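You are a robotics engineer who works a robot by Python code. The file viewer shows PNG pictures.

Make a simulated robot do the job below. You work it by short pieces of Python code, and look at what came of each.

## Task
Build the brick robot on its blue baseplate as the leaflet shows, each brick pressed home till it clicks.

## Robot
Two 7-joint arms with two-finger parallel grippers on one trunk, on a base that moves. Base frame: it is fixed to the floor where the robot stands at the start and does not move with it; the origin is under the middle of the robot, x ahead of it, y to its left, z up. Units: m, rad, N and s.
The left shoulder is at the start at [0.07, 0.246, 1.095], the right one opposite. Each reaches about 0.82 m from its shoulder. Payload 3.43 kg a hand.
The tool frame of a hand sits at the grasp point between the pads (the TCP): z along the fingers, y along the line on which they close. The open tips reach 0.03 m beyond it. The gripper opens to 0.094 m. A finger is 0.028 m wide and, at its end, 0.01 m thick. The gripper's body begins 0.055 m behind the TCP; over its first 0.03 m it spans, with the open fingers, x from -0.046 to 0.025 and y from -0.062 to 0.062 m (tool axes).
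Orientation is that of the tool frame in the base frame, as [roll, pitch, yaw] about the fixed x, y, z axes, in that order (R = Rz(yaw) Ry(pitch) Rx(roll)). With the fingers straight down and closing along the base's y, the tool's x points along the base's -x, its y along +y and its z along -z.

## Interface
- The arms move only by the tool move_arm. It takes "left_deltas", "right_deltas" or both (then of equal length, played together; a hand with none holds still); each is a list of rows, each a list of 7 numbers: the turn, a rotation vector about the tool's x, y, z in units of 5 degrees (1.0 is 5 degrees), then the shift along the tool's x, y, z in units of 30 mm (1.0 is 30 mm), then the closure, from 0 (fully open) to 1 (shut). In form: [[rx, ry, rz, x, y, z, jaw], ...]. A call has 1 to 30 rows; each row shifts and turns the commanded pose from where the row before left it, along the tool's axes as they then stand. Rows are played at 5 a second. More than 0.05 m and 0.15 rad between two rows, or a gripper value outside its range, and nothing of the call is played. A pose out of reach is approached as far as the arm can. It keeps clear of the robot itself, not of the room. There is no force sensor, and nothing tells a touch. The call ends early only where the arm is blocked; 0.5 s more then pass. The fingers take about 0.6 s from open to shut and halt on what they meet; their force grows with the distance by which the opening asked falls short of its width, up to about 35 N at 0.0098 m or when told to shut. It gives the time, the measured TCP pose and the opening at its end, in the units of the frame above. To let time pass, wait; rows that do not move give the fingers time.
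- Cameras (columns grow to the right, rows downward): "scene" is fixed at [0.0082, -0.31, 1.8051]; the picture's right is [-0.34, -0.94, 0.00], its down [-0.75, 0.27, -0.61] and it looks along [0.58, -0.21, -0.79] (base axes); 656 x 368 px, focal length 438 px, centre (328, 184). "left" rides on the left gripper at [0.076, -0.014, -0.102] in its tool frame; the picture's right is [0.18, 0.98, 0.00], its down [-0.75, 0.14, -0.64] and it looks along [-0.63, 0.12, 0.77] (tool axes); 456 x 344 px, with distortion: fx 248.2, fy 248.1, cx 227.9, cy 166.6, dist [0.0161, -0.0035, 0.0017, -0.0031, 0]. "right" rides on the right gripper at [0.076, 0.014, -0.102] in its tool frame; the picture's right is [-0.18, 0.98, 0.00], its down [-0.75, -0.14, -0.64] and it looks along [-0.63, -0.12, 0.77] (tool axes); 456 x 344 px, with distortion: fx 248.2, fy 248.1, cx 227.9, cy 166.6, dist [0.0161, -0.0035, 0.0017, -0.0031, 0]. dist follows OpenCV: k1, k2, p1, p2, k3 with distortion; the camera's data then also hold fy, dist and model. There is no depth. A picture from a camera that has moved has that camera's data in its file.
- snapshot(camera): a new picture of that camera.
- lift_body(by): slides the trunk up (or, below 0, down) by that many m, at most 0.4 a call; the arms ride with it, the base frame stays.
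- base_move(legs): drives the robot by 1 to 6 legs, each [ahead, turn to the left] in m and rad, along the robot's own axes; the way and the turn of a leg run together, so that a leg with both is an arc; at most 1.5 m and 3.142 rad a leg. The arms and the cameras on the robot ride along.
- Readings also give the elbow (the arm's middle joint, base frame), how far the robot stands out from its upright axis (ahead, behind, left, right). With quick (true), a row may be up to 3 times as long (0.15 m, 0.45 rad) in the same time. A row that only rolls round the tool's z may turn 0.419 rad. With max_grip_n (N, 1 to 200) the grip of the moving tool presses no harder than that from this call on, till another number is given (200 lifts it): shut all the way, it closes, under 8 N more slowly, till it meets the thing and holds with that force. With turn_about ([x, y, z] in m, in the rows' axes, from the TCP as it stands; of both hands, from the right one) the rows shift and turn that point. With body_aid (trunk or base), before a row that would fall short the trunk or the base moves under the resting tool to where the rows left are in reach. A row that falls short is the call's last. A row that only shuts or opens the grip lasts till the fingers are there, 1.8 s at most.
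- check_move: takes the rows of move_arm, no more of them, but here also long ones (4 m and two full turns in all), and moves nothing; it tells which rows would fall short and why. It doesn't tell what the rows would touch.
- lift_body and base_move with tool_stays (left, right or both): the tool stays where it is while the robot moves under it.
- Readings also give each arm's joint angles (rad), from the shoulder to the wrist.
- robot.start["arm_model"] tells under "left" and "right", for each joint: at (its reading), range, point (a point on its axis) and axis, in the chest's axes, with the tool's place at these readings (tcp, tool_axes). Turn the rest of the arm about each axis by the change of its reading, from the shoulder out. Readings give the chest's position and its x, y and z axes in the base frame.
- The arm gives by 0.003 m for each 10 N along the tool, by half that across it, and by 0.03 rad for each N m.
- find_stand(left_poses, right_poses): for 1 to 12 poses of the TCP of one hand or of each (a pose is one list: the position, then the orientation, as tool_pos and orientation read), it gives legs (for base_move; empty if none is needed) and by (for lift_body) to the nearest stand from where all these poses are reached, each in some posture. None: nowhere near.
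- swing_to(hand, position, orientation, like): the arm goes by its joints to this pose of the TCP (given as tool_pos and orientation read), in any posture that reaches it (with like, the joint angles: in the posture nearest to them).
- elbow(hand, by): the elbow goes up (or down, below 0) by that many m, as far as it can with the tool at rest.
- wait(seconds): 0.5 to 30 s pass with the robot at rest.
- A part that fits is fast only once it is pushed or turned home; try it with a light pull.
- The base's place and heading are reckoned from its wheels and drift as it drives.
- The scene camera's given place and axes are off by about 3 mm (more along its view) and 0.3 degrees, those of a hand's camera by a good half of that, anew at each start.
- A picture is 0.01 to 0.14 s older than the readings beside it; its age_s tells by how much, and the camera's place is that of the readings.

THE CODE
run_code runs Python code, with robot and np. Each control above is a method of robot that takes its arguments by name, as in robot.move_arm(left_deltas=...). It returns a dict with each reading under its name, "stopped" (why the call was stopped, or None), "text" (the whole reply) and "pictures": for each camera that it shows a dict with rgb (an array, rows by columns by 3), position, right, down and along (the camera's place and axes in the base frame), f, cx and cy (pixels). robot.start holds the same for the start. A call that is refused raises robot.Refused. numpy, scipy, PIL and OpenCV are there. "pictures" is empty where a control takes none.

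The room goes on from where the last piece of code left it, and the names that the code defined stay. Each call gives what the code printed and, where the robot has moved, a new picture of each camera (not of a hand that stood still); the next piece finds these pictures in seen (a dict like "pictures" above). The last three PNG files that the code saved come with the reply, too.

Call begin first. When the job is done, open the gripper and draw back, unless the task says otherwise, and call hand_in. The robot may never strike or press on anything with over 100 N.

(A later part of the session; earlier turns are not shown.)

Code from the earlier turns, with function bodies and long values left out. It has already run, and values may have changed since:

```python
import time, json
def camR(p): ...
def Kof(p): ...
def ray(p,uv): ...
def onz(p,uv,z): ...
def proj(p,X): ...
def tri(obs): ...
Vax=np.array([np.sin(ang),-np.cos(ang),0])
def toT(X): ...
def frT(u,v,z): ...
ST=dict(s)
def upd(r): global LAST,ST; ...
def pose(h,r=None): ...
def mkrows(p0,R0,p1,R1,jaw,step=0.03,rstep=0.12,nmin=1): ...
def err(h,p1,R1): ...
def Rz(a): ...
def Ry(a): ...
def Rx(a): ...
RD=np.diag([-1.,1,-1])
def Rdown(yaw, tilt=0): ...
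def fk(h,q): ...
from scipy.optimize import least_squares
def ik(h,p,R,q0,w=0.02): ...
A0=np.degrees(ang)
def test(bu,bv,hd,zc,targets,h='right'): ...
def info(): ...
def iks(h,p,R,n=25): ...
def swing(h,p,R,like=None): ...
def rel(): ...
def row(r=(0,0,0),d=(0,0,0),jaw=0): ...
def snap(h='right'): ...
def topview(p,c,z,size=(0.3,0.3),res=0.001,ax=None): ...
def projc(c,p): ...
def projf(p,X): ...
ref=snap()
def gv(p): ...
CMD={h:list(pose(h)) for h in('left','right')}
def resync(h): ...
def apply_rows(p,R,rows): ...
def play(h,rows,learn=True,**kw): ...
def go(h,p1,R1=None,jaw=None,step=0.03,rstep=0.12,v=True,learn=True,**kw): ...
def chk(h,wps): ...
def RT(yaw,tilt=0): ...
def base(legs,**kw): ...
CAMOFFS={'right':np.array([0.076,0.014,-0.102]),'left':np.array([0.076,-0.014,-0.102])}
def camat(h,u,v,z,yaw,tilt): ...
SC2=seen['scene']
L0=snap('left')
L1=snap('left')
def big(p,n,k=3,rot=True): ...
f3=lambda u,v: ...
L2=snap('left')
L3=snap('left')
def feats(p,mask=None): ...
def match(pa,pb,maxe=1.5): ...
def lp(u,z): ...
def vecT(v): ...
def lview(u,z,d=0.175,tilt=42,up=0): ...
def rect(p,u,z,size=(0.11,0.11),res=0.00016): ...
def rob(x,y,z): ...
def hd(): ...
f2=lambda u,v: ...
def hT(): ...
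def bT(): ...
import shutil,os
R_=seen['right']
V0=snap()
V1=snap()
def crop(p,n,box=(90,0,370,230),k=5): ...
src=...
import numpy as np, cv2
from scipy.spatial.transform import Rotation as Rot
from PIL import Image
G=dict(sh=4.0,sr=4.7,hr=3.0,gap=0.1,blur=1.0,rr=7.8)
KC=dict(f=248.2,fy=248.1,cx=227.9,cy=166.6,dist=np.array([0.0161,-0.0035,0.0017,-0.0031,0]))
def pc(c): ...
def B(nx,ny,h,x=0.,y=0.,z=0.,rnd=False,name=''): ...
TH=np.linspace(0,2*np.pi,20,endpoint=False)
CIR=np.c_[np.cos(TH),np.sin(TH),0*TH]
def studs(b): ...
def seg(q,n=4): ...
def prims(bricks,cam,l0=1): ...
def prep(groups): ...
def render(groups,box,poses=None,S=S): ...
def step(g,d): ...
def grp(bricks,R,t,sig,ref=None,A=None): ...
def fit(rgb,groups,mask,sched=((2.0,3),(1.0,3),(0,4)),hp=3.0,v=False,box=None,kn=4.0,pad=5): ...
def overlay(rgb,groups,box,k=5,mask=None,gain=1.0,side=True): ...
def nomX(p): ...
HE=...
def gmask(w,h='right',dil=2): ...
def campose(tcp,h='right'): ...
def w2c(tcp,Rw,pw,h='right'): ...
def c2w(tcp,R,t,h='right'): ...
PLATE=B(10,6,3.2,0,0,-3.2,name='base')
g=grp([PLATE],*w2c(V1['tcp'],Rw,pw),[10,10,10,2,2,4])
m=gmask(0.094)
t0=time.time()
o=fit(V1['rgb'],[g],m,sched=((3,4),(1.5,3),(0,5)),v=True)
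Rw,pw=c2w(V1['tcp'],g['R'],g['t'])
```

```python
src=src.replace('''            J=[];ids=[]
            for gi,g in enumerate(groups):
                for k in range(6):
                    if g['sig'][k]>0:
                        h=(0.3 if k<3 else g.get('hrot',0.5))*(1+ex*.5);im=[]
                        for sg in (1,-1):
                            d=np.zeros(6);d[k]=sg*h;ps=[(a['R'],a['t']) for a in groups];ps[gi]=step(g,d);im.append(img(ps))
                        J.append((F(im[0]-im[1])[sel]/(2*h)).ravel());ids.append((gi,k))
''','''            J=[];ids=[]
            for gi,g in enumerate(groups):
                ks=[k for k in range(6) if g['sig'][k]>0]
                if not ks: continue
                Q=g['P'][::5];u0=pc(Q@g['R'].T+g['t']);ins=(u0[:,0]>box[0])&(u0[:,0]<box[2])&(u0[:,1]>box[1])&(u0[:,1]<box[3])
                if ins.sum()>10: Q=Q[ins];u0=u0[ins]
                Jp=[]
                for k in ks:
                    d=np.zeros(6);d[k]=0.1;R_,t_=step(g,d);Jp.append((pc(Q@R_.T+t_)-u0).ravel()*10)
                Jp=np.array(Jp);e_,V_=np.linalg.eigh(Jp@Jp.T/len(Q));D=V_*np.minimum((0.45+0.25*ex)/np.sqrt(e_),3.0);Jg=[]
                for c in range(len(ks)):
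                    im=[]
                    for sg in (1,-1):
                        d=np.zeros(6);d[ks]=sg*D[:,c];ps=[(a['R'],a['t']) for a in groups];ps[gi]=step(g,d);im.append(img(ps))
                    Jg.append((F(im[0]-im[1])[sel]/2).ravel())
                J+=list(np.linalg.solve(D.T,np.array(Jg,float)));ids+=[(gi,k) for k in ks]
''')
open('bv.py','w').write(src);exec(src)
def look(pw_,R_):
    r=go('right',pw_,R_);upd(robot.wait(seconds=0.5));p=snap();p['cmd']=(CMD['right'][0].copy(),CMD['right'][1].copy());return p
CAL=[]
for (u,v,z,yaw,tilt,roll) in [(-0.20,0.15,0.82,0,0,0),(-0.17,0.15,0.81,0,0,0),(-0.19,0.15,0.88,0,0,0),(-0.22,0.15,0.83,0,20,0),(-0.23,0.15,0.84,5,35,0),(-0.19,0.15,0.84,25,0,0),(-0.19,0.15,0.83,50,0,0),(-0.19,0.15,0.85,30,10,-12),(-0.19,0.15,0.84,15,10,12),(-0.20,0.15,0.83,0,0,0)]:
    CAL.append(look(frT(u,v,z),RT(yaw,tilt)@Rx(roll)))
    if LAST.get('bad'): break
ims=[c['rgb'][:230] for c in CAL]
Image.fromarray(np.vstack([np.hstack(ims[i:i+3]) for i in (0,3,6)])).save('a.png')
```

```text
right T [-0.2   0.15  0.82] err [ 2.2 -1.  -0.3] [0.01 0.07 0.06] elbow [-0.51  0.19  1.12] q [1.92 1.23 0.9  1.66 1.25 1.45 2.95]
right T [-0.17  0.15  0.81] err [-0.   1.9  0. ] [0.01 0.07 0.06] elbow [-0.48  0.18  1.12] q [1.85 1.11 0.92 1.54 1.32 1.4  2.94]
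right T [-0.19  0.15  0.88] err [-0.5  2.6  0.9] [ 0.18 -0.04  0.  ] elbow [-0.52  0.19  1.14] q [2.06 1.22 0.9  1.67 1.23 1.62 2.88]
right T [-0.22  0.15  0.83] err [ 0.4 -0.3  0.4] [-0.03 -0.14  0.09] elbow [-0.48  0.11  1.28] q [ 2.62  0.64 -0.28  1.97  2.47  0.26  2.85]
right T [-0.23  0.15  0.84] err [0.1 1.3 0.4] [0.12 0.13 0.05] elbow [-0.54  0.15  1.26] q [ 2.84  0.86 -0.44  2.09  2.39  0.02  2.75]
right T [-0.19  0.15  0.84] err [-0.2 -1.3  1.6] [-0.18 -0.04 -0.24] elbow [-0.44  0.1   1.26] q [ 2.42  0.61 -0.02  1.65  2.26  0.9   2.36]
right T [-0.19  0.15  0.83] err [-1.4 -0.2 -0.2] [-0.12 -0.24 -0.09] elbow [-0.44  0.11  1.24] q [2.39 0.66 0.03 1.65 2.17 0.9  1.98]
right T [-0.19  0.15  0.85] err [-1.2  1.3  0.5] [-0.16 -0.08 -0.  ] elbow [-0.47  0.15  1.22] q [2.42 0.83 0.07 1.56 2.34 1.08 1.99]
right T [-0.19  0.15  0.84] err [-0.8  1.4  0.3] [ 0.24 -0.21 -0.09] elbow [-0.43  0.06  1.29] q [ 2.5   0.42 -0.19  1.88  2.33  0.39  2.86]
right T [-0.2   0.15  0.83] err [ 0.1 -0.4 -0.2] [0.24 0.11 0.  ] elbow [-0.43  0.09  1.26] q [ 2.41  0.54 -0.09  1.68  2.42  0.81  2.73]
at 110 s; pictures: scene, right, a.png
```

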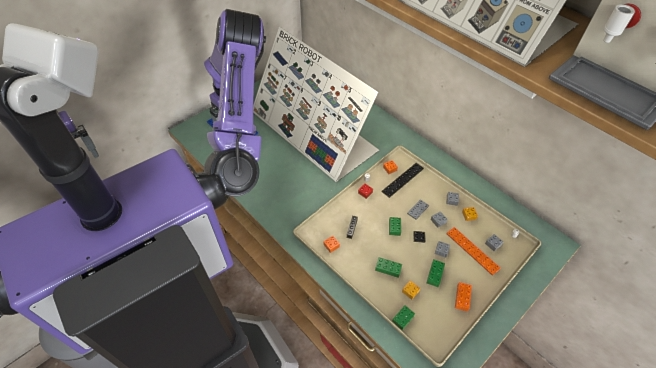

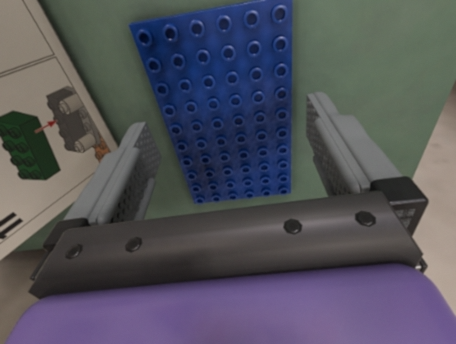

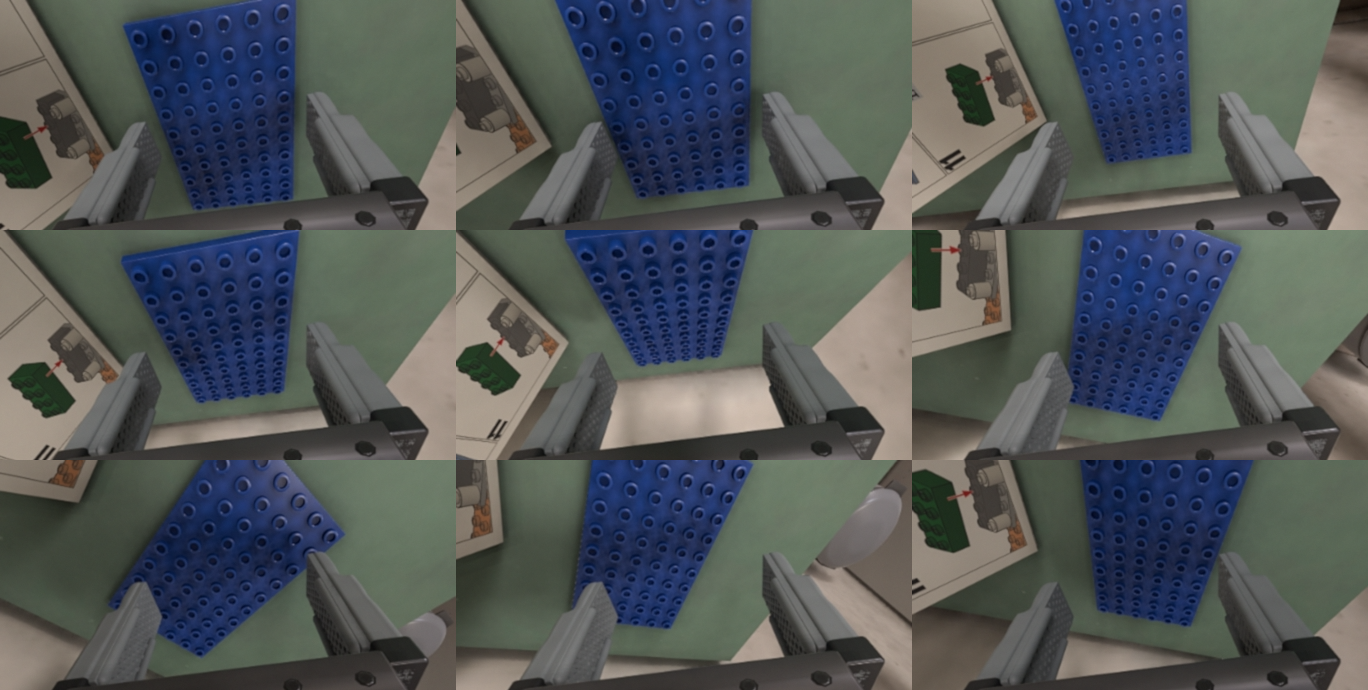

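```python
GS=[]
for c in CAL:
    g=grp([PLATE],*w2c(c['cmd'],Rw,pw),[10,10,10,2,2,4]);o=fit(c['rgb'],[g],m,sched=((2.5,4),(1.0,3),(0,4)));GS.append(g)
    print(round(o['ev'],3),g['d'].round(2))
def score(idx=(0,3,4,6)):
    tot=0
    for i in idx:
        g=grp([PLATE],GS[i]['R'],GS[i]['t'],[10,10,10,2,2,4]);o=fit(CAL[i]['rgb'],[g],m,sched=((0,3),));tot+=o['cost']
    return tot
for key,vals in [('ph',(3.2,5,6.4,8)),('blur',(0.7,0.85,1.0,1.15)),('sh',(2.8,3.4,4.0,4.6)),('sr',(4.4,4.7,5.0)),('hr',(2.7,3.0,3.3))]:
    res=[]
    for v in vals:
        if key=='ph': PLATE['h']=v;PLATE['z']=-v
        else: G[key]=v
        res.append(score())
    b=vals[int(np.argmin(res))];print(key,vals,np.round(res),b)
    if key=='ph': PLATE['h']=b;PLATE['z']=-b
    else: G[key]=b
```

```text
0.806 [-1.4   0.62  0.53  0.09  0.12 -0.05]
0.81 [-0.28 -0.18  1.15  0.16  0.11 -0.04]
0.772 [-0.54 -1.    0.1   0.03  0.05 -0.07]
0.812 [ 0.3   1.24  1.97  0.37  0.11 -0.07]
0.831 [ 0.74  0.24  2.11  0.07  0.03 -0.09]
0.778 [0.53 3.76 0.31 0.22 0.21 0.08]
0.727 [ 0.27  3.51  1.54  0.28  0.21 -0.04]
0.793 [ 1.02  2.46  0.97  0.14  0.12 -0.09]
0.839 [ 1.    0.86  0.59  0.14  0.38 -0.05]
0.8 [-0.32  0.88  1.37 -0.    0.1  -0.1 ]
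ph (3.2, 5, 6.4, 8) [-49604. -50743. -50103. -49343.] 5
blur (0.7, 0.85, 1.0, 1.15) [-51761. -51917. -50743. -48630.] 0.85
sh (2.8, 3.4, 4.0, 4.6) [-42893. -49190. -51917. -52227.] 4.6
sr (4.4, 4.7, 5.0) [-52819. -52227. -46667.] 4.4
hr (2.7, 3.0, 3.3) [-52511. -52819. -48839.] 3.0
at 110 s; pictures: none, as the robot has not moved
```

```python
for key,vals in [('sr',(4.3,4.45,4.6,4.75)),('hr',(2.75,2.9,3.05)),('sh',(4.0,4.3,4.6,4.9)),('ph',(4,4.8,5.6,6.4)),('gap',(0,0.1,0.25,0.4)),('blur',(0.75,0.85,0.95))]:
    res=[]
    for v in vals:
        if key=='ph': PLATE['h']=v;PLATE['z']=-v
        else: G[key]=v
        res.append(score())
    b=vals[int(np.argmin(res))];print(key,vals,np.round(res),b)
    if key=='ph': PLATE['h']=b;PLATE['z']=-b
    else: G[key]=b
for i,c in enumerate(CAL):
    g=grp([PLATE],GS[i]['R'],GS[i]['t'],[10,10,10,2,2,4]);o=fit(c['rgb'],[g],m,sched=((0,5),));GS[i]=g
HE0={k:[v[0].copy(),v[1].copy()] for k,v in HE.items()}
def hefit(key):
    def f(x,full=False):
        Rc=Rot.from_rotvec(np.radians(x[:3])).as_matrix()@HE0['right'][0];tc=HE0['right'][1]+x[3:6]
        Rp=Rot.from_rotvec(np.radians(x[6:9])).as_matrix()@Rw;pp=pw*1000+x[9:12];out=[]
        for c,g in zip(CAL,GS):
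            p,R=c[key];Rk=R@Rc@g['R'];pk=p*1000+R@(Rc@g['t']+tc)
            out.append(np.r_[(pk-pp)/0.7,Rot.from_matrix(Rk@Rp.T).as_rotvec(degrees=True)/0.12])
        if full: return np.array(out)*[.7,.7,.7,.12,.12,.12]
        return np.r_[np.ravel(out),x[:3]/0.2,x[3:6]/2]
    r=least_squares(f,np.zeros(12));print(key,r.x.round(2));print(f(r.x,True).round(2));return r.x
x1=hefit('cmd');x2=hefit('tcp')
```

```text
sr (4.3, 4.45, 4.6, 4.75) [-51611. -53258. -53088. -51512.] 4.45
hr (2.75, 2.9, 3.05) [-53545. -53867. -52668.] 2.9
sh (4.0, 4.3, 4.6, 4.9) [-52192. -53316. -53867. -53617.] 4.6
ph (4, 4.8, 5.6, 6.4) [-53853. -53971. -53446. -52926.] 4.8
gap (0, 0.1, 0.25, 0.4) [-53465. -53971. -54270. -54210.] 0.25
blur (0.75, 0.85, 0.95) [-54124. -54270. -53685.] 0.85
cmd [-0.05  0.25  0.04  1.81  2.09 -2.04 -0.03  0.4  -0.08 -3.78  1.25  1.84]
[[-1.04 -0.35 -0.18 -0.06 -0.02 -0.01]
 [ 0.35 -0.6   0.5   0.04 -0.05 -0.  ]
 [ 0.12 -1.57 -0.46 -0.1  -0.1  -0.04]
 [ 0.1   0.81  0.01  0.22  0.01 -0.02]
 [ 0.47 -0.42 -0.38  0.01 -0.11 -0.02]
 [-0.65  1.77 -0.33  0.05  0.09  0.14]
 [-0.17  0.09  0.9   0.02  0.04  0.02]
 [ 0.51 -0.05  0.24  0.04 -0.    0.04]
 [ 0.52  0.03 -0.97 -0.11  0.21 -0.05]
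 [-0.2   0.3   0.67 -0.1  -0.07 -0.06]]
tcp [ 0.07 -0.04 -0.14  2.75  0.84 -2.64  0.04  0.04  0.1  -3.05  0.65  3.28]
[[ 0.4  -1.5  -0.69 -0.07 -0.04  0.04]
 [ 0.1   0.33  0.04  0.03 -0.06  0.05]
 [ 0.08  0.45 -0.26 -0.05  0.01 -0.03]
 [-0.07 -0.06  0.16  0.08 -0.09  0.02]
 [ 0.26  0.32 -0.56  0.12 -0.   -0.  ]
 [-0.25  0.11  0.97 -0.16  0.   -0.13]
 [-0.57  0.03  0.41  0.07 -0.06 -0.05]
 [ 0.12  0.66 -0.17  0.   -0.02  0.08]
 [ 0.26  0.02  0.12 -0.09  0.18  0.07]
 [-0.32 -0.37 -0.02  0.06  0.07 -0.05]]
at 110 s; pictures: none, as the robot has not moved
```

```python
xm=(x1+x2)/2
HE['right']=[Rot.from_rotvec(np.radians(xm[:3])).as_matrix()@HE0['right'][0],HE0['right'][1]+xm[3:6]]
Rw=Rot.from_rotvec(np.radians(xm[6:9])).as_matrix()@Rw;pw=pw+xm[9:12]/1000
print(toT(pw),Rot.from_matrix(Rz(-A0)@Rw).as_rotvec(degrees=True))
go('right',frT(-0.22,0.14,0.92),RT(0))
go('right',rob(0.36,-0.38,1.0),RT(0))
r=chk('left',[(rob(0.42,-0.05,1.05),RT(-70,70))])
if 'every row' in r['text']:
    go('left',rob(0.42,-0.05,1.05),RT(-70,70));LS=snap('left');big(LS,'a.png',2,True)
```

```text
[-0.1787  0.1524  0.7665] [-0.1499  0.0384 -1.6136]
right T [-0.22  0.14  0.92] err [ 0.6 -2.6 -1.1] [0.24 0.11 0.  ] elbow [-0.48  0.07  1.32] q [ 2.7   0.48 -0.18  1.81  2.42  0.97  2.66]
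right T [-0.322  0.093  1.   ] err [ 1.6  1.  -0.4] [ 0.13 -0.19 -0.11] elbow [-0.62  0.2   1.08] q [2.58 1.67 0.89 2.21 0.79 2.4  2.67]
6 every row is in reach
left T [-0.21  -0.223  1.05 ] err [ 2.2 -1.6  0.6] [ 0.23 -0.01  0.21] elbow [-0.27 -0.72  1.18] q [ 1.95  0.77  1.28  2.33  0.47  0.52 -2.  ]
at 118 s; pictures: scene, right, left, a.png
```

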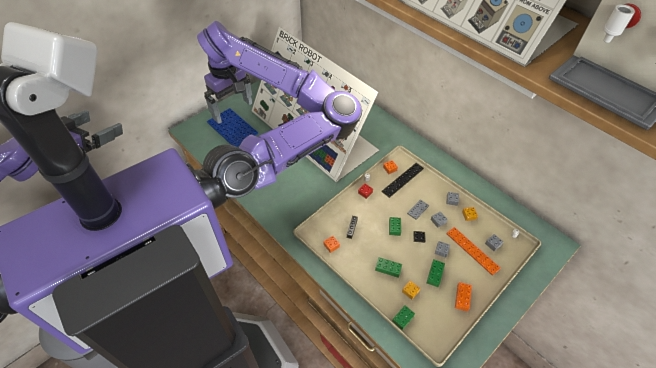

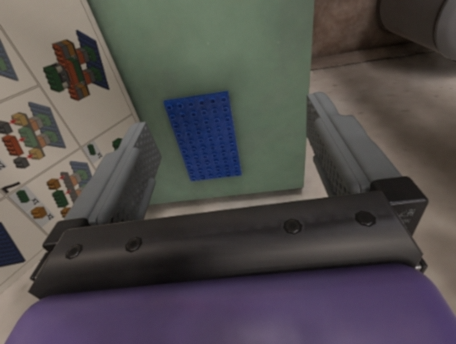

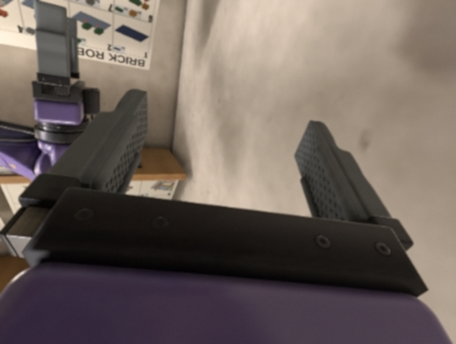

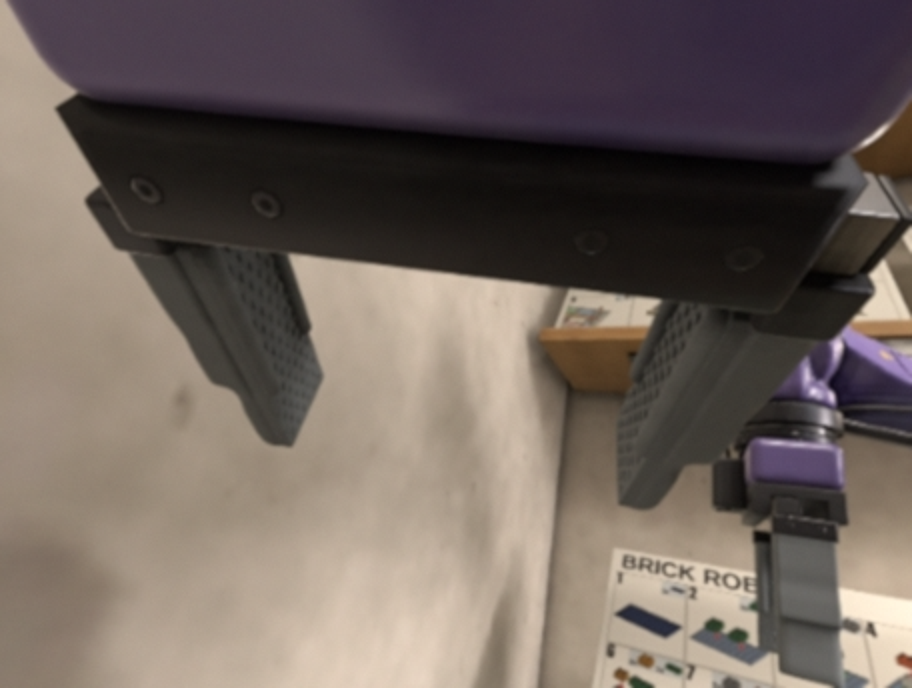

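```python
def onV(p,uv,v):
    d=ray(p,uv);o=np.array(p['position']);t=(v-toT(o)[1])/(d@Vax);return toT(o+t*d)
print('shelf back underside',onV(LS,(170,148),0.58),'corner',onV(LS,(180,60),0.58))
for v in (0.25,0.3,0.35): print(v,onV(LS,(185,174),v),onV(LS,(186,179),v),onV(SC2,(365,0),v),onV(SC2,(656,152),v))
go('left',rob(0.40,0.05,1.02),Rdown(hd()))
```

```text
shelf back underside [-0.0521  0.58    1.2988] corner [-0.0468  0.58    0.9836]
0.25 [-0.0834  0.25    1.2653] [-0.079   0.25    1.2797] [-0.6235  0.25    1.3579] [-1.1662  0.25    1.3557]
0.3 [-0.0679  0.3     1.2868] [-0.0631  0.3     1.3024] [-0.5809  0.3     1.3208] [-1.1686  0.3     1.3185]
0.35 [-0.0524  0.35    1.3083] [-0.0472  0.35    1.3251] [-0.5383  0.35    1.2838] [-1.171   0.35    1.2813]
left T [-0.213 -0.325  1.02 ] err [ 1.2 -0.3 -3.7] [-0.1   0.03 -0.08] elbow [-0.29 -0.65  1.27] q [ 2.31  0.46  1.15  1.94  1.71  1.58 -2.36]
at 121 s; pictures: scene, left
```

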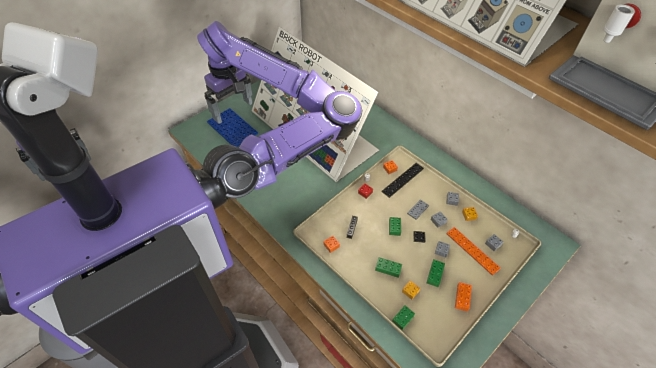

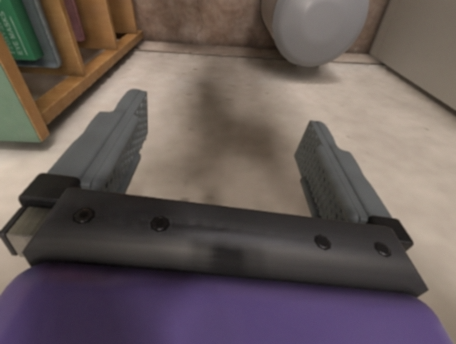

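```python
BH,PH=19.2,6.4
def tvp(x,y,plate=False):
    u,v=-0.87-(x-600)*0.0005,0.23-(y-560)*0.0005
    if plate: u,v=u+(u+1.136)*0.0127,v+(v+0.354)*0.0127
    return np.array([u,v])
def tvyaw(x0,y0,x1,y1): return -np.degrees(np.arctan2(-(y1-y0),-(x1-x0)))
INV=dict(
 g23a=(B(2,3,BH),tvp(468,560),tvyaw(505,605,440,525)+90), g23b=(B(2,3,BH),tvp(830,923),0),
 grA=(B(2,2,BH),tvp(578,172),tvyaw(585,130,538,162)), grB=(B(2,2,BH),tvp(910,254),tvyaw(945,224,880,220)),
 grC=(B(2,2,BH),tvp(612,348),tvyaw(648,320,588,308)), grD=(B(2,2,BH),tvp(738,488),tvyaw(752,448,697,468)),
 o22a=(B(2,2,BH),tvp(304,885),tvyaw(338,858,276,850)), o22b=(B(2,2,BH),tvp(172,252),tvyaw(212,226,150,210)),
 yA=(B(2,2,BH),tvp(710,192),tvyaw(706,150,668,198)), yB=(B(2,2,BH),tvp(768,787),tvyaw(800,752,735,756)),
 g24a=(B(4,2,BH),tvp(800,626),tvyaw(830,690,773,567)), g24b=(B(4,2,BH),tvp(606,773),tvyaw(648,718,538,770)),
 o24=(B(4,2,BH),tvp(972,630),tvyaw(1028,665,965,560)), k14=(B(4,1,BH),tvp(307,731),tvyaw(345,790,275,675)),
 k210=(B(10,2,PH),tvp(296,282,1),tvyaw(294,440,298,122)), o210=(B(10,2,PH),tvp(858,387,1),tvyaw(1014,404,700,370)),
 gr24=(B(4,2,PH),tvp(492,386,1),tvyaw(496,452,489,322)), k22=(B(2,2,PH),tvp(608,523,1),tvyaw(610,480,565,520)),
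 wA=(B(1,1,BH,rnd=True),tvp(126,410),0), wB=(B(1,1,BH,rnd=True),tvp(956,120),0), red=(B(2,2,BH),tvp(190,494),2))
INV={k:dict(b=v[0],uv=v[1],yaw=float(v[2])) for k,v in INV.items()}
for k,v in INV.items(): print(k,v['uv'].round(3),round(v['yaw']))
SOFF=np.array([-0.008,0.003]);ZT=0.766
def turn_to(h): base([[0,np.radians(h-hT())]])
turn_to(-48)
it=INV['g23a'];u,v=it['uv']+SOFF
wp=[(frT(u,v,0.95),RT(it['yaw'])),(frT(u,v,0.86),RT(it['yaw']))]
r=chk('right',wp+[(frT(u,v,0.80),RT(it['yaw']))])
if 'every row' in r['text']:
    for w in wp: go('right',*w)
```

```text
g23a [-0.804  0.23 ] 39
g23b [-0.985  0.049] 0
grA [-0.859  0.424] 34
grB [-1.025  0.383] -4
grC [-0.876  0.336] -11
grD [-0.939  0.266] 20
o22a [-0.722  0.068] -7
o22b [-0.656  0.384] -14
yA [-0.925  0.414] 52
yB [-0.954  0.116] 4
g24a [-0.97   0.197] -65
g24b [-0.873  0.124] 25
o24 [-1.056  0.195] -59
k14 [-0.724  0.145] -59
k210 [-0.713  0.378] -91
o210 [-0.997  0.325] -6
gr24 [-0.812  0.326] -87
k22 [-0.871  0.256] 42
wA [-0.633  0.305] 0
wB [-1.048  0.45 ] 0
red [-0.665  0.263] 2
t 123.7
right_tool_pos [0.6684, -0.5965, 1.0003]
right_orientation [-3.137, -0.001, 2.902]
right_grip_width 0.0941
right_joint angles [2.58, 1.667, 0.892, 2.215, 0.787, 2.405, 2.669]
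robot x, y, heading [0.4858, -0.1062, -0.403]
stands out [0.463, 0.272, 0.421, 0.605]
chest position [0.4843, -0.1021, 1.0976]
T: tcp [-0.6584  0.1829  1.0003] elbow [-0.9593  0.0812  1.0845] base [-0.6187 -0.3388  0.    ] hd -47.87161085939125
7 every row is in reach
right T [-0.812  0.233  0.95 ] err [ 0.6  1.5 -2.4] [ 0.27 -0.1  -0.13] elbow [-1.02 -0.01  1.04] q [2.06 2.06 1.36 2.1  0.58 2.39 0.77]
right T [-0.812  0.233  0.86 ] err [-0.1  2.7 -0.6] [ 0.07  0.01 -0.24] elbow [-1.01 -0.03  1.01] q [2.15 2.15 1.06 2.1  0.57 2.12 0.9 ]
at 128 s; pictures: scene, right, left
```

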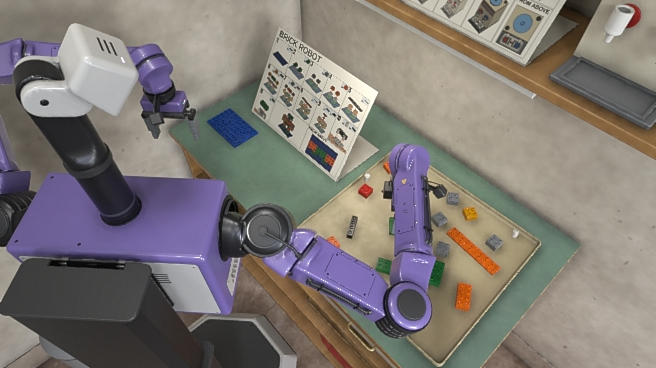

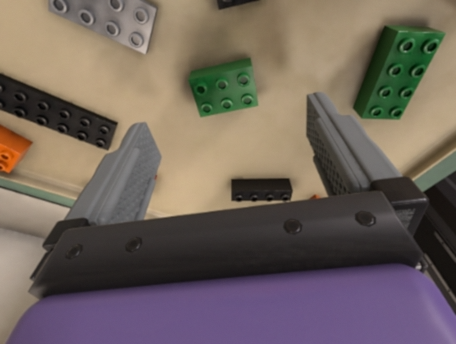

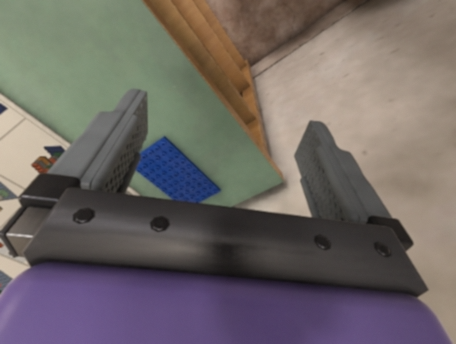

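```python
def cur(h='right'):
    # best guess of the true tool pose: mean of command and reading
    p,R=pose(h);pc_,Rc_=CMD[h]
    return (p+pc_)/2,Rot.from_matrix([R,Rc_]).mean().as_matrix()
def shot(h='right',settle=True):
    if settle: upd(robot.wait(seconds=0.5))
    p=snap(h);p['cmd']=(CMD[h][0].copy(),CMD[h][1].copy());p['est']=cur(h);p['w']=ST[h+'_grip_width'];return p
def bbox(g,mg=22):
    prep([g]);uv=pc(g['P']@g['R'].T+g['t']);lo=np.floor(uv.min(0)-mg).astype(int);hi=np.ceil(uv.max(0)+mg).astype(int)
    return np.array([max(lo[0],0),max(lo[1],0),min(hi[0],456),min(hi[1],240)])
def locate(p,bricks,Rw_,pw_,rad=12,stp=4,sig=(10,10,1.5,0.2,0.2,6),key='est',ref=None,nbest=3,mask=None):
    mk=gmask(p['w']) if mask is None else mask
    mkg=lambda dx,dy:grp(bricks,*w2c(p[key],Rw_,pw_+Rw_@np.array([dx,dy,0])/1000),sig,ref)
    box=bbox(mkg(0,0),int(14+rad*1.6));c=[]
    offs=np.arange(-rad,rad+.1,stp) if rad else [0]
    for dx in offs:
        for dy in offs:
            g=mkg(dx,dy);g['sig']=np.zeros(6);c.append((fit(p['rgb'],[g],mk,sched=((2.0,1),),box=box)['cost'],dx,dy))
    c.sort();res=[]
    for _,dx,dy in c[:nbest]:
        g=mkg(dx,dy);o=fit(p['rgb'],[g],mk,sched=((2.0,4),(1.0,3),(0,5)),box=box);res.append((o['cost'],len(res),g,o))
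    _,_,g,o=min(res);R_,p_=c2w(p[key],g['R'],g['t'])
    return R_,p_,g,o
def yawT(R): return float(np.degrees(np.arctan2(R[1,0],R[0,0]))-A0+180)%360-180
def show(p,gs,n='a.png',box=None,k=5,gain=1.3,side=True,mask=None):
    if box is None:
        bs=np.array([bbox(g,14) for g in gs]);box=[*bs[:,:2].min(0),*bs[:,2:].max(0)]
    k=int(max(2,min(8,(760 if side else 1400)//(box[2]-box[0]),1100//(box[3]-box[1]))))
    Image.fromarray(overlay(p['rgb'],gs,box,k,gmask(p['w']) if mask is None else mask,gain,side)).save(n)
p=shot();t0=time.time()
Rb,pb,g,o=locate(p,[it['b']],Rz(A0+it['yaw']),frT(u,v,ZT),sig=(10,10,5,0.2,0.2,6))
print(time.time()-t0,toT(pb),yawT(Rb),o,g['sd']);show(p,[g])
for n in ['gr24','g24b','k14']:
    i2=INV[n];R2,p2,g2,o2=locate(p,[i2['b']],Rz(A0+i2['yaw']),frT(*(i2['uv']+SOFF),ZT),sig=(10,10,5,0.2,0.2,6));print(n,toT(p2),i2['uv'],yawT(R2),o2['ev'])
    if n=='gr24': show(p,[g2],'b.png')
    if n=='g24b': show(p,[g2],'c.png')
```

```text
2.1850669384002686 [-0.8118  0.2336  0.7628] 40.323741568836056 {'rms': 4.227346137864011, 'ev': 0.6669965112688834, 'box': array([156,  26, 293, 152]), 'cost': -1503.8045657365128} [0.134  0.0785 0.2964 0.1772 0.1502 0.1381]
gr24 [-0.8199  0.3283  0.7642] [-0.8119  0.3255] -86.55877759950201 0.7427545881030283
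g24b [-0.8815  0.1256  0.7641] [-0.873   0.1235] 26.68673275218285 0.8157706803968373
k14 [-0.728   0.1447  0.7612] [-0.7235  0.1445] -60.94228198889448 0.9347921315620366
at 128 s; pictures: scene, a.png, b.png, c.png
```

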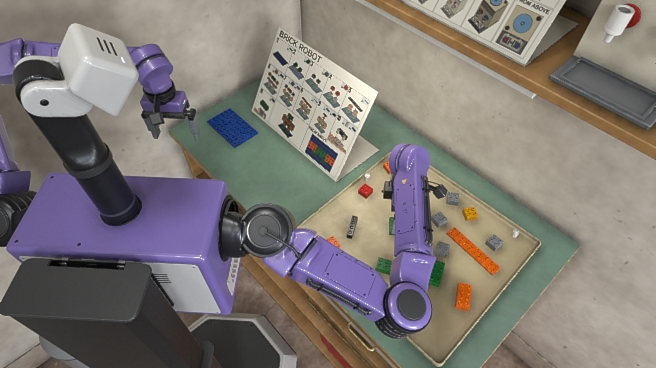

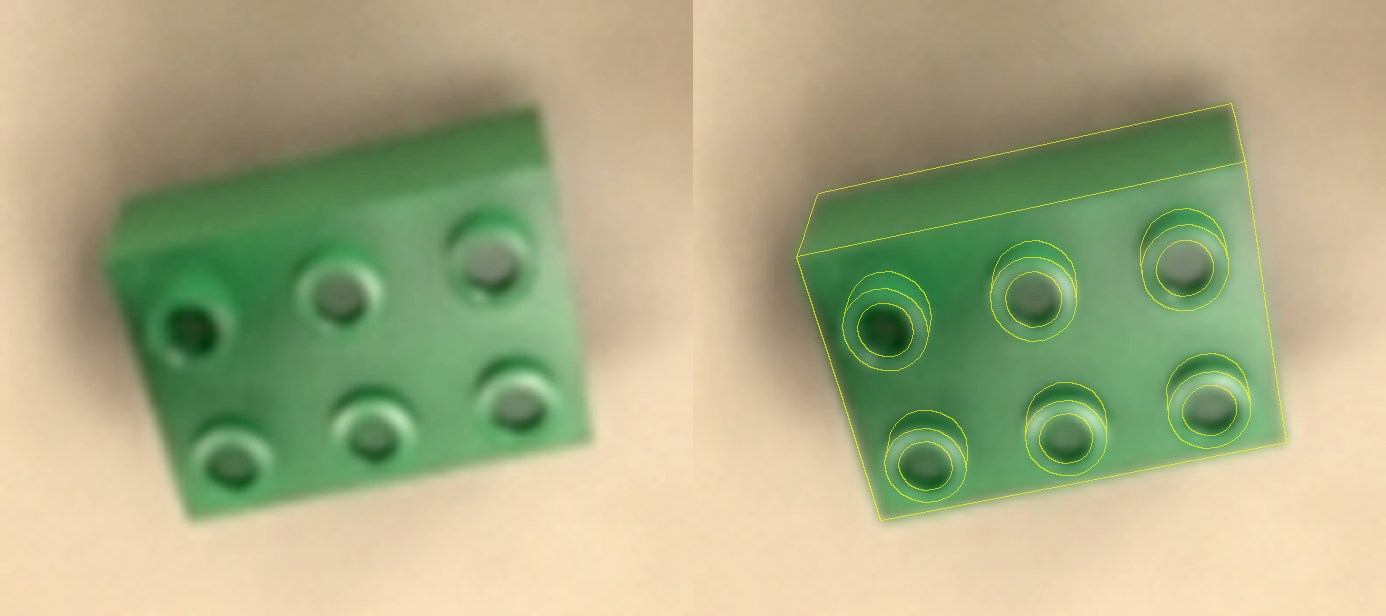

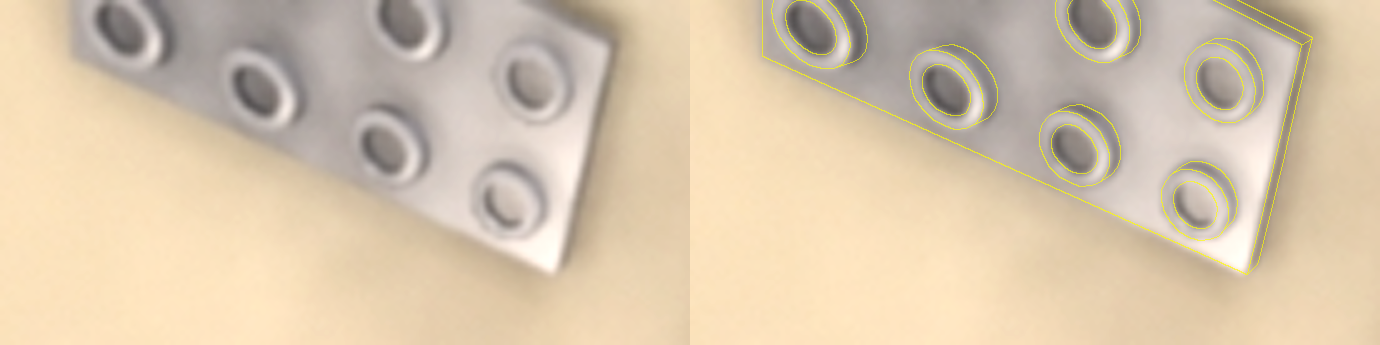

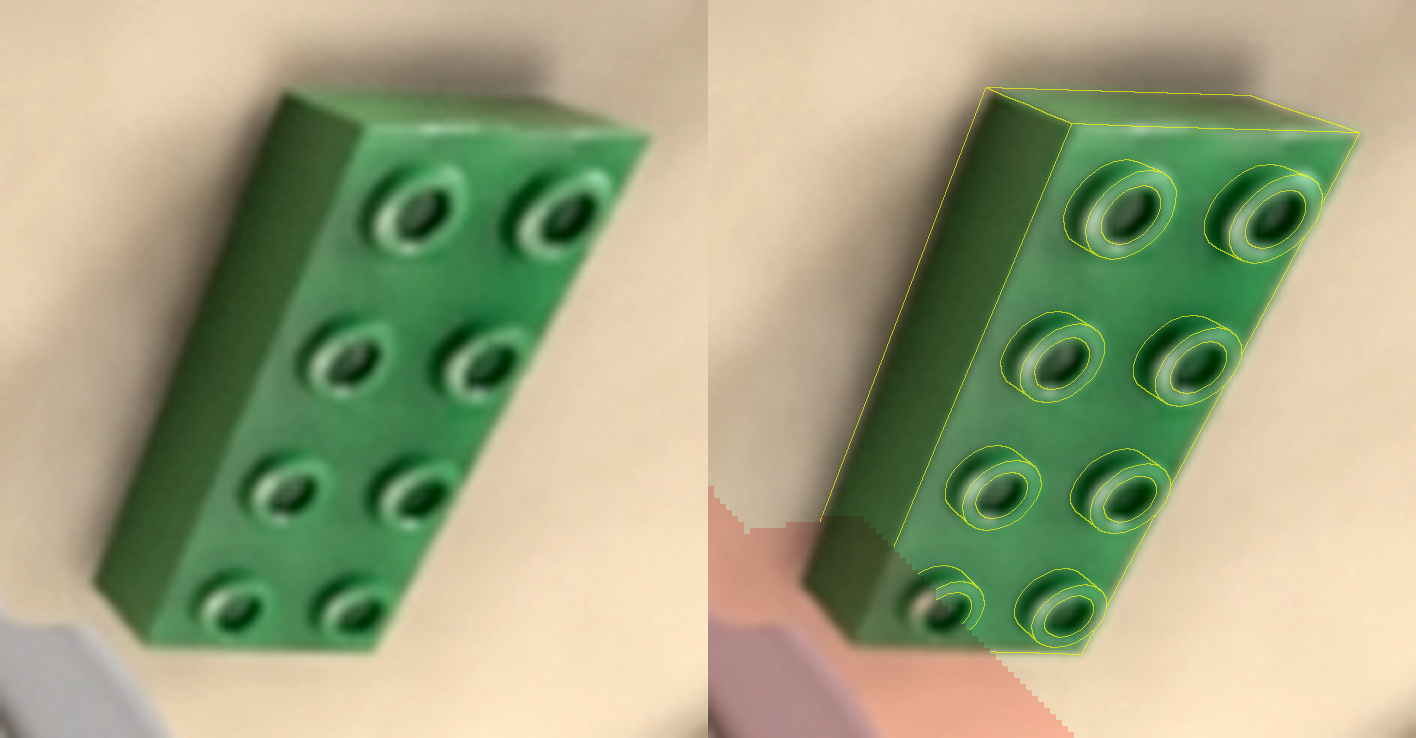

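```python
ZT=0.7635
def jw(w): return float(np.clip(1-w/0.0941,0,1))
def Rtool(Rb_): return Rdown(np.degrees(np.arctan2(Rb_[1,0],Rb_[0,0])))
def grip(j,n=3,**kw): return play('right',[[0,0,0,0,0,0,j]]*n,learn=False,**kw)
go('right',pb+[0,0,0.03+0.030],Rtool(Rb),jaw=jw(0.066))
p=shot();Rb,pb,g,o=locate(p,[it['b']],Rb,pb,rad=0,sig=(5,5,3,0.2,0.2,4),key='cmd');print(toT(pb),yawT(Rb),o['ev'],p['w']);show(p,[g],'a.png')
go('right',pb+[0,0,0.03+0.0075],Rtool(Rb),step=0.012,learn=False)
p=shot();Rb,pb,g,o=locate(p,[it['b']],Rb,pb,rad=0,sig=(5,5,3,0.2,0.2,4),key='cmd');print(toT(pb),yawT(Rb),o['ev']);show(p,[g],'b.png',box=(140,60,330,210))
def inhand(g): return HE['right'][0]@g['R'],HE['right'][0]@g['t']+HE['right'][1]
def ihs(g): 
    R_,t_=inhand(g);return t_.round(2),Rot.from_matrix(R_@RD.T).as_rotvec(degrees=True).round(2)
print('in tool',*ihs(g))
```

```text
right T [-0.812  0.234  0.823] err [ 1.9 -1.3  2.1] [ 0.07 -0.13 -0.04] elbow [-1.01 -0.03  1.  ] q [2.19 2.16 0.94 2.06 0.57 2.01 0.93]
[-0.8144  0.2339  0.7626] 40.312895454222485 0.7651962468264178 0.0659
right T [-0.814  0.234  0.8  ] err [1.  0.5 0.8] [ 0.19 -0.13  0.03] elbow [-1.01 -0.04  0.99] q [2.21 2.19 0.87 2.04 0.56 1.94 0.94]
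[-0.8122  0.2339  0.7629] 40.41710323417644 0.8063496648310593
in tool [-1.63 -1.44 37.23] [ 0.34  0.3  -0.11]
at 131 s; pictures: scene, right, a.png, b.png
```

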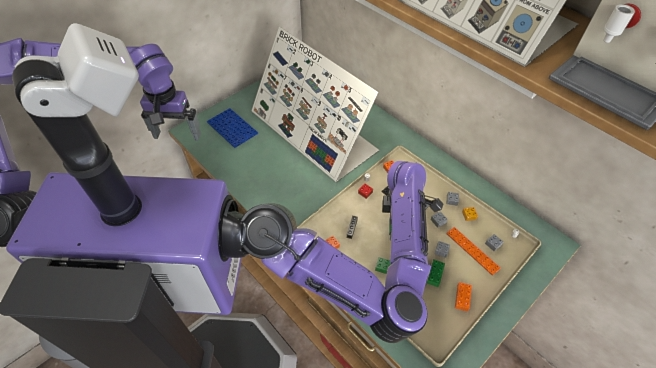

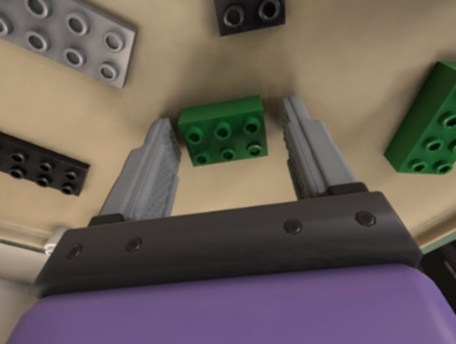

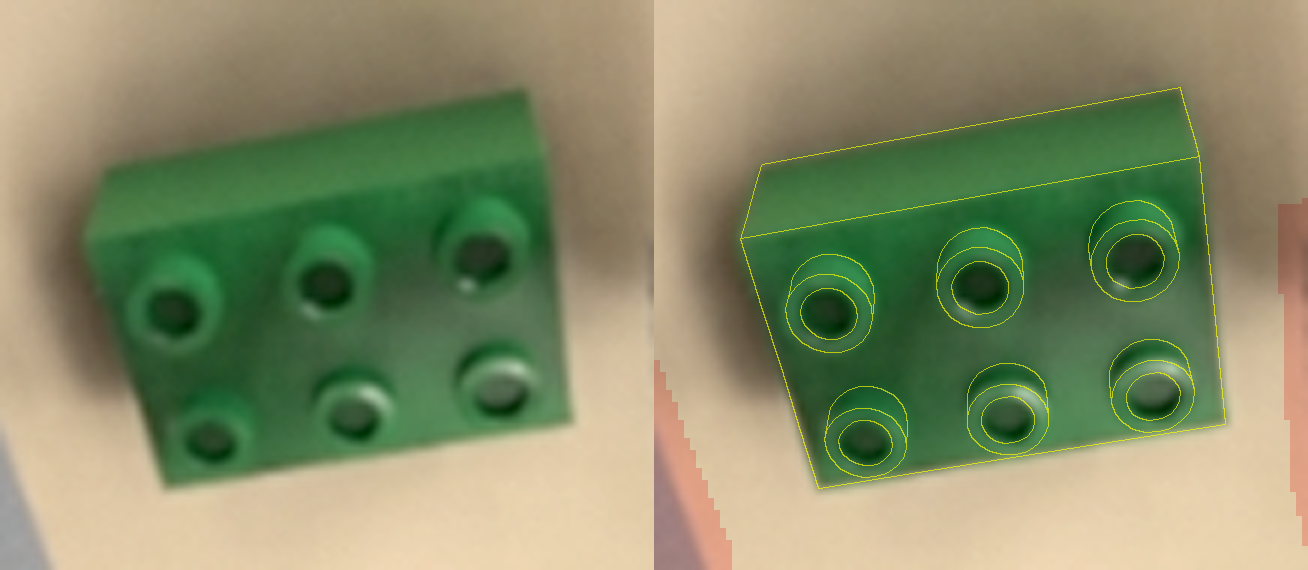

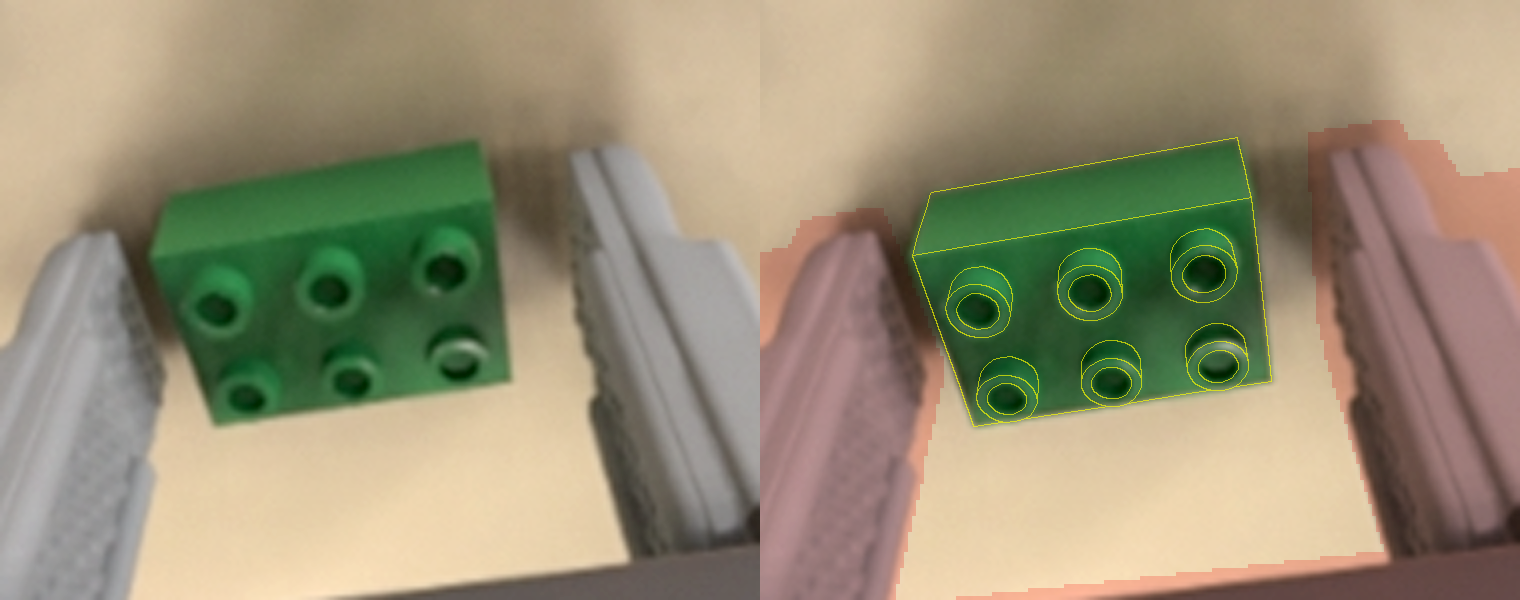

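```python
go('right',pb+[0,0,0.03+0.0075],Rtool(Rb),learn=False)
grip(jw(0.052),2);grip(1,3,max_grip_n=200);print(ST['right_grip_width'])
def hmask(w,b):
    return gmask(b['ny']*0.016+0.002,dil=0)
def fit_held(p,b,Rh,th,sig=(3,2,2,1.5,3,1.5)):
    g=grp([b],HE['right'][0].T@Rh,HE['right'][0].T@(th-HE['right'][1]),sig,ref=[0,0,b['h']/2])
    o=fit(p['rgb'],[g],hmask(p['w'],b),sched=((1.5,3),(0,6)),pad=4);return g,o
p=shot();g,o=fit_held(p,it['b'],RD,np.array([0,0,37.3]));print(ihs(g),o['ev'],g['sd']);show(p,[g],'a.png',box=(160,70,310,190),mask=hmask(0,it['b']))
go('right',CMD['right'][0]+[0,0,0.08],learn=False)
p=shot();g,o=fit_held(p,it['b'],*inhand(g));print(ihs(g),o['ev'],p['w']);show(p,[g],'b.png',box=(160,70,310,190),mask=hmask(0,it['b']))
```

```text
right T [-0.812  0.234  0.8  ] err [-0.6 -0.9 -0.6] [ 0.09 -0.08 -0.08] elbow [-1.01 -0.04  0.99] q [2.21 2.18 0.87 2.04 0.56 1.94 0.95]
0.0462
(array([-1.4 , -0.12, 37.71]), array([1.03, 0.37, 0.44])) 0.7727040290315745 [0.1026 0.0539 0.145  0.2362 0.1485 0.1435]
right T [-0.812  0.234  0.88 ] err [-1.3  1.8  1.4] [ 0.19 -0.13 -0.08] elbow [-1.02 -0.03  1.02] q [2.12 2.14 1.14 2.1  0.58 2.18 0.85]
(array([-1.77, -0.22, 38.16]), array([1.22, 0.17, 0.46])) 0.8379330438306287 0.0462
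at 135 s; pictures: scene, right, a.png, b.png
```

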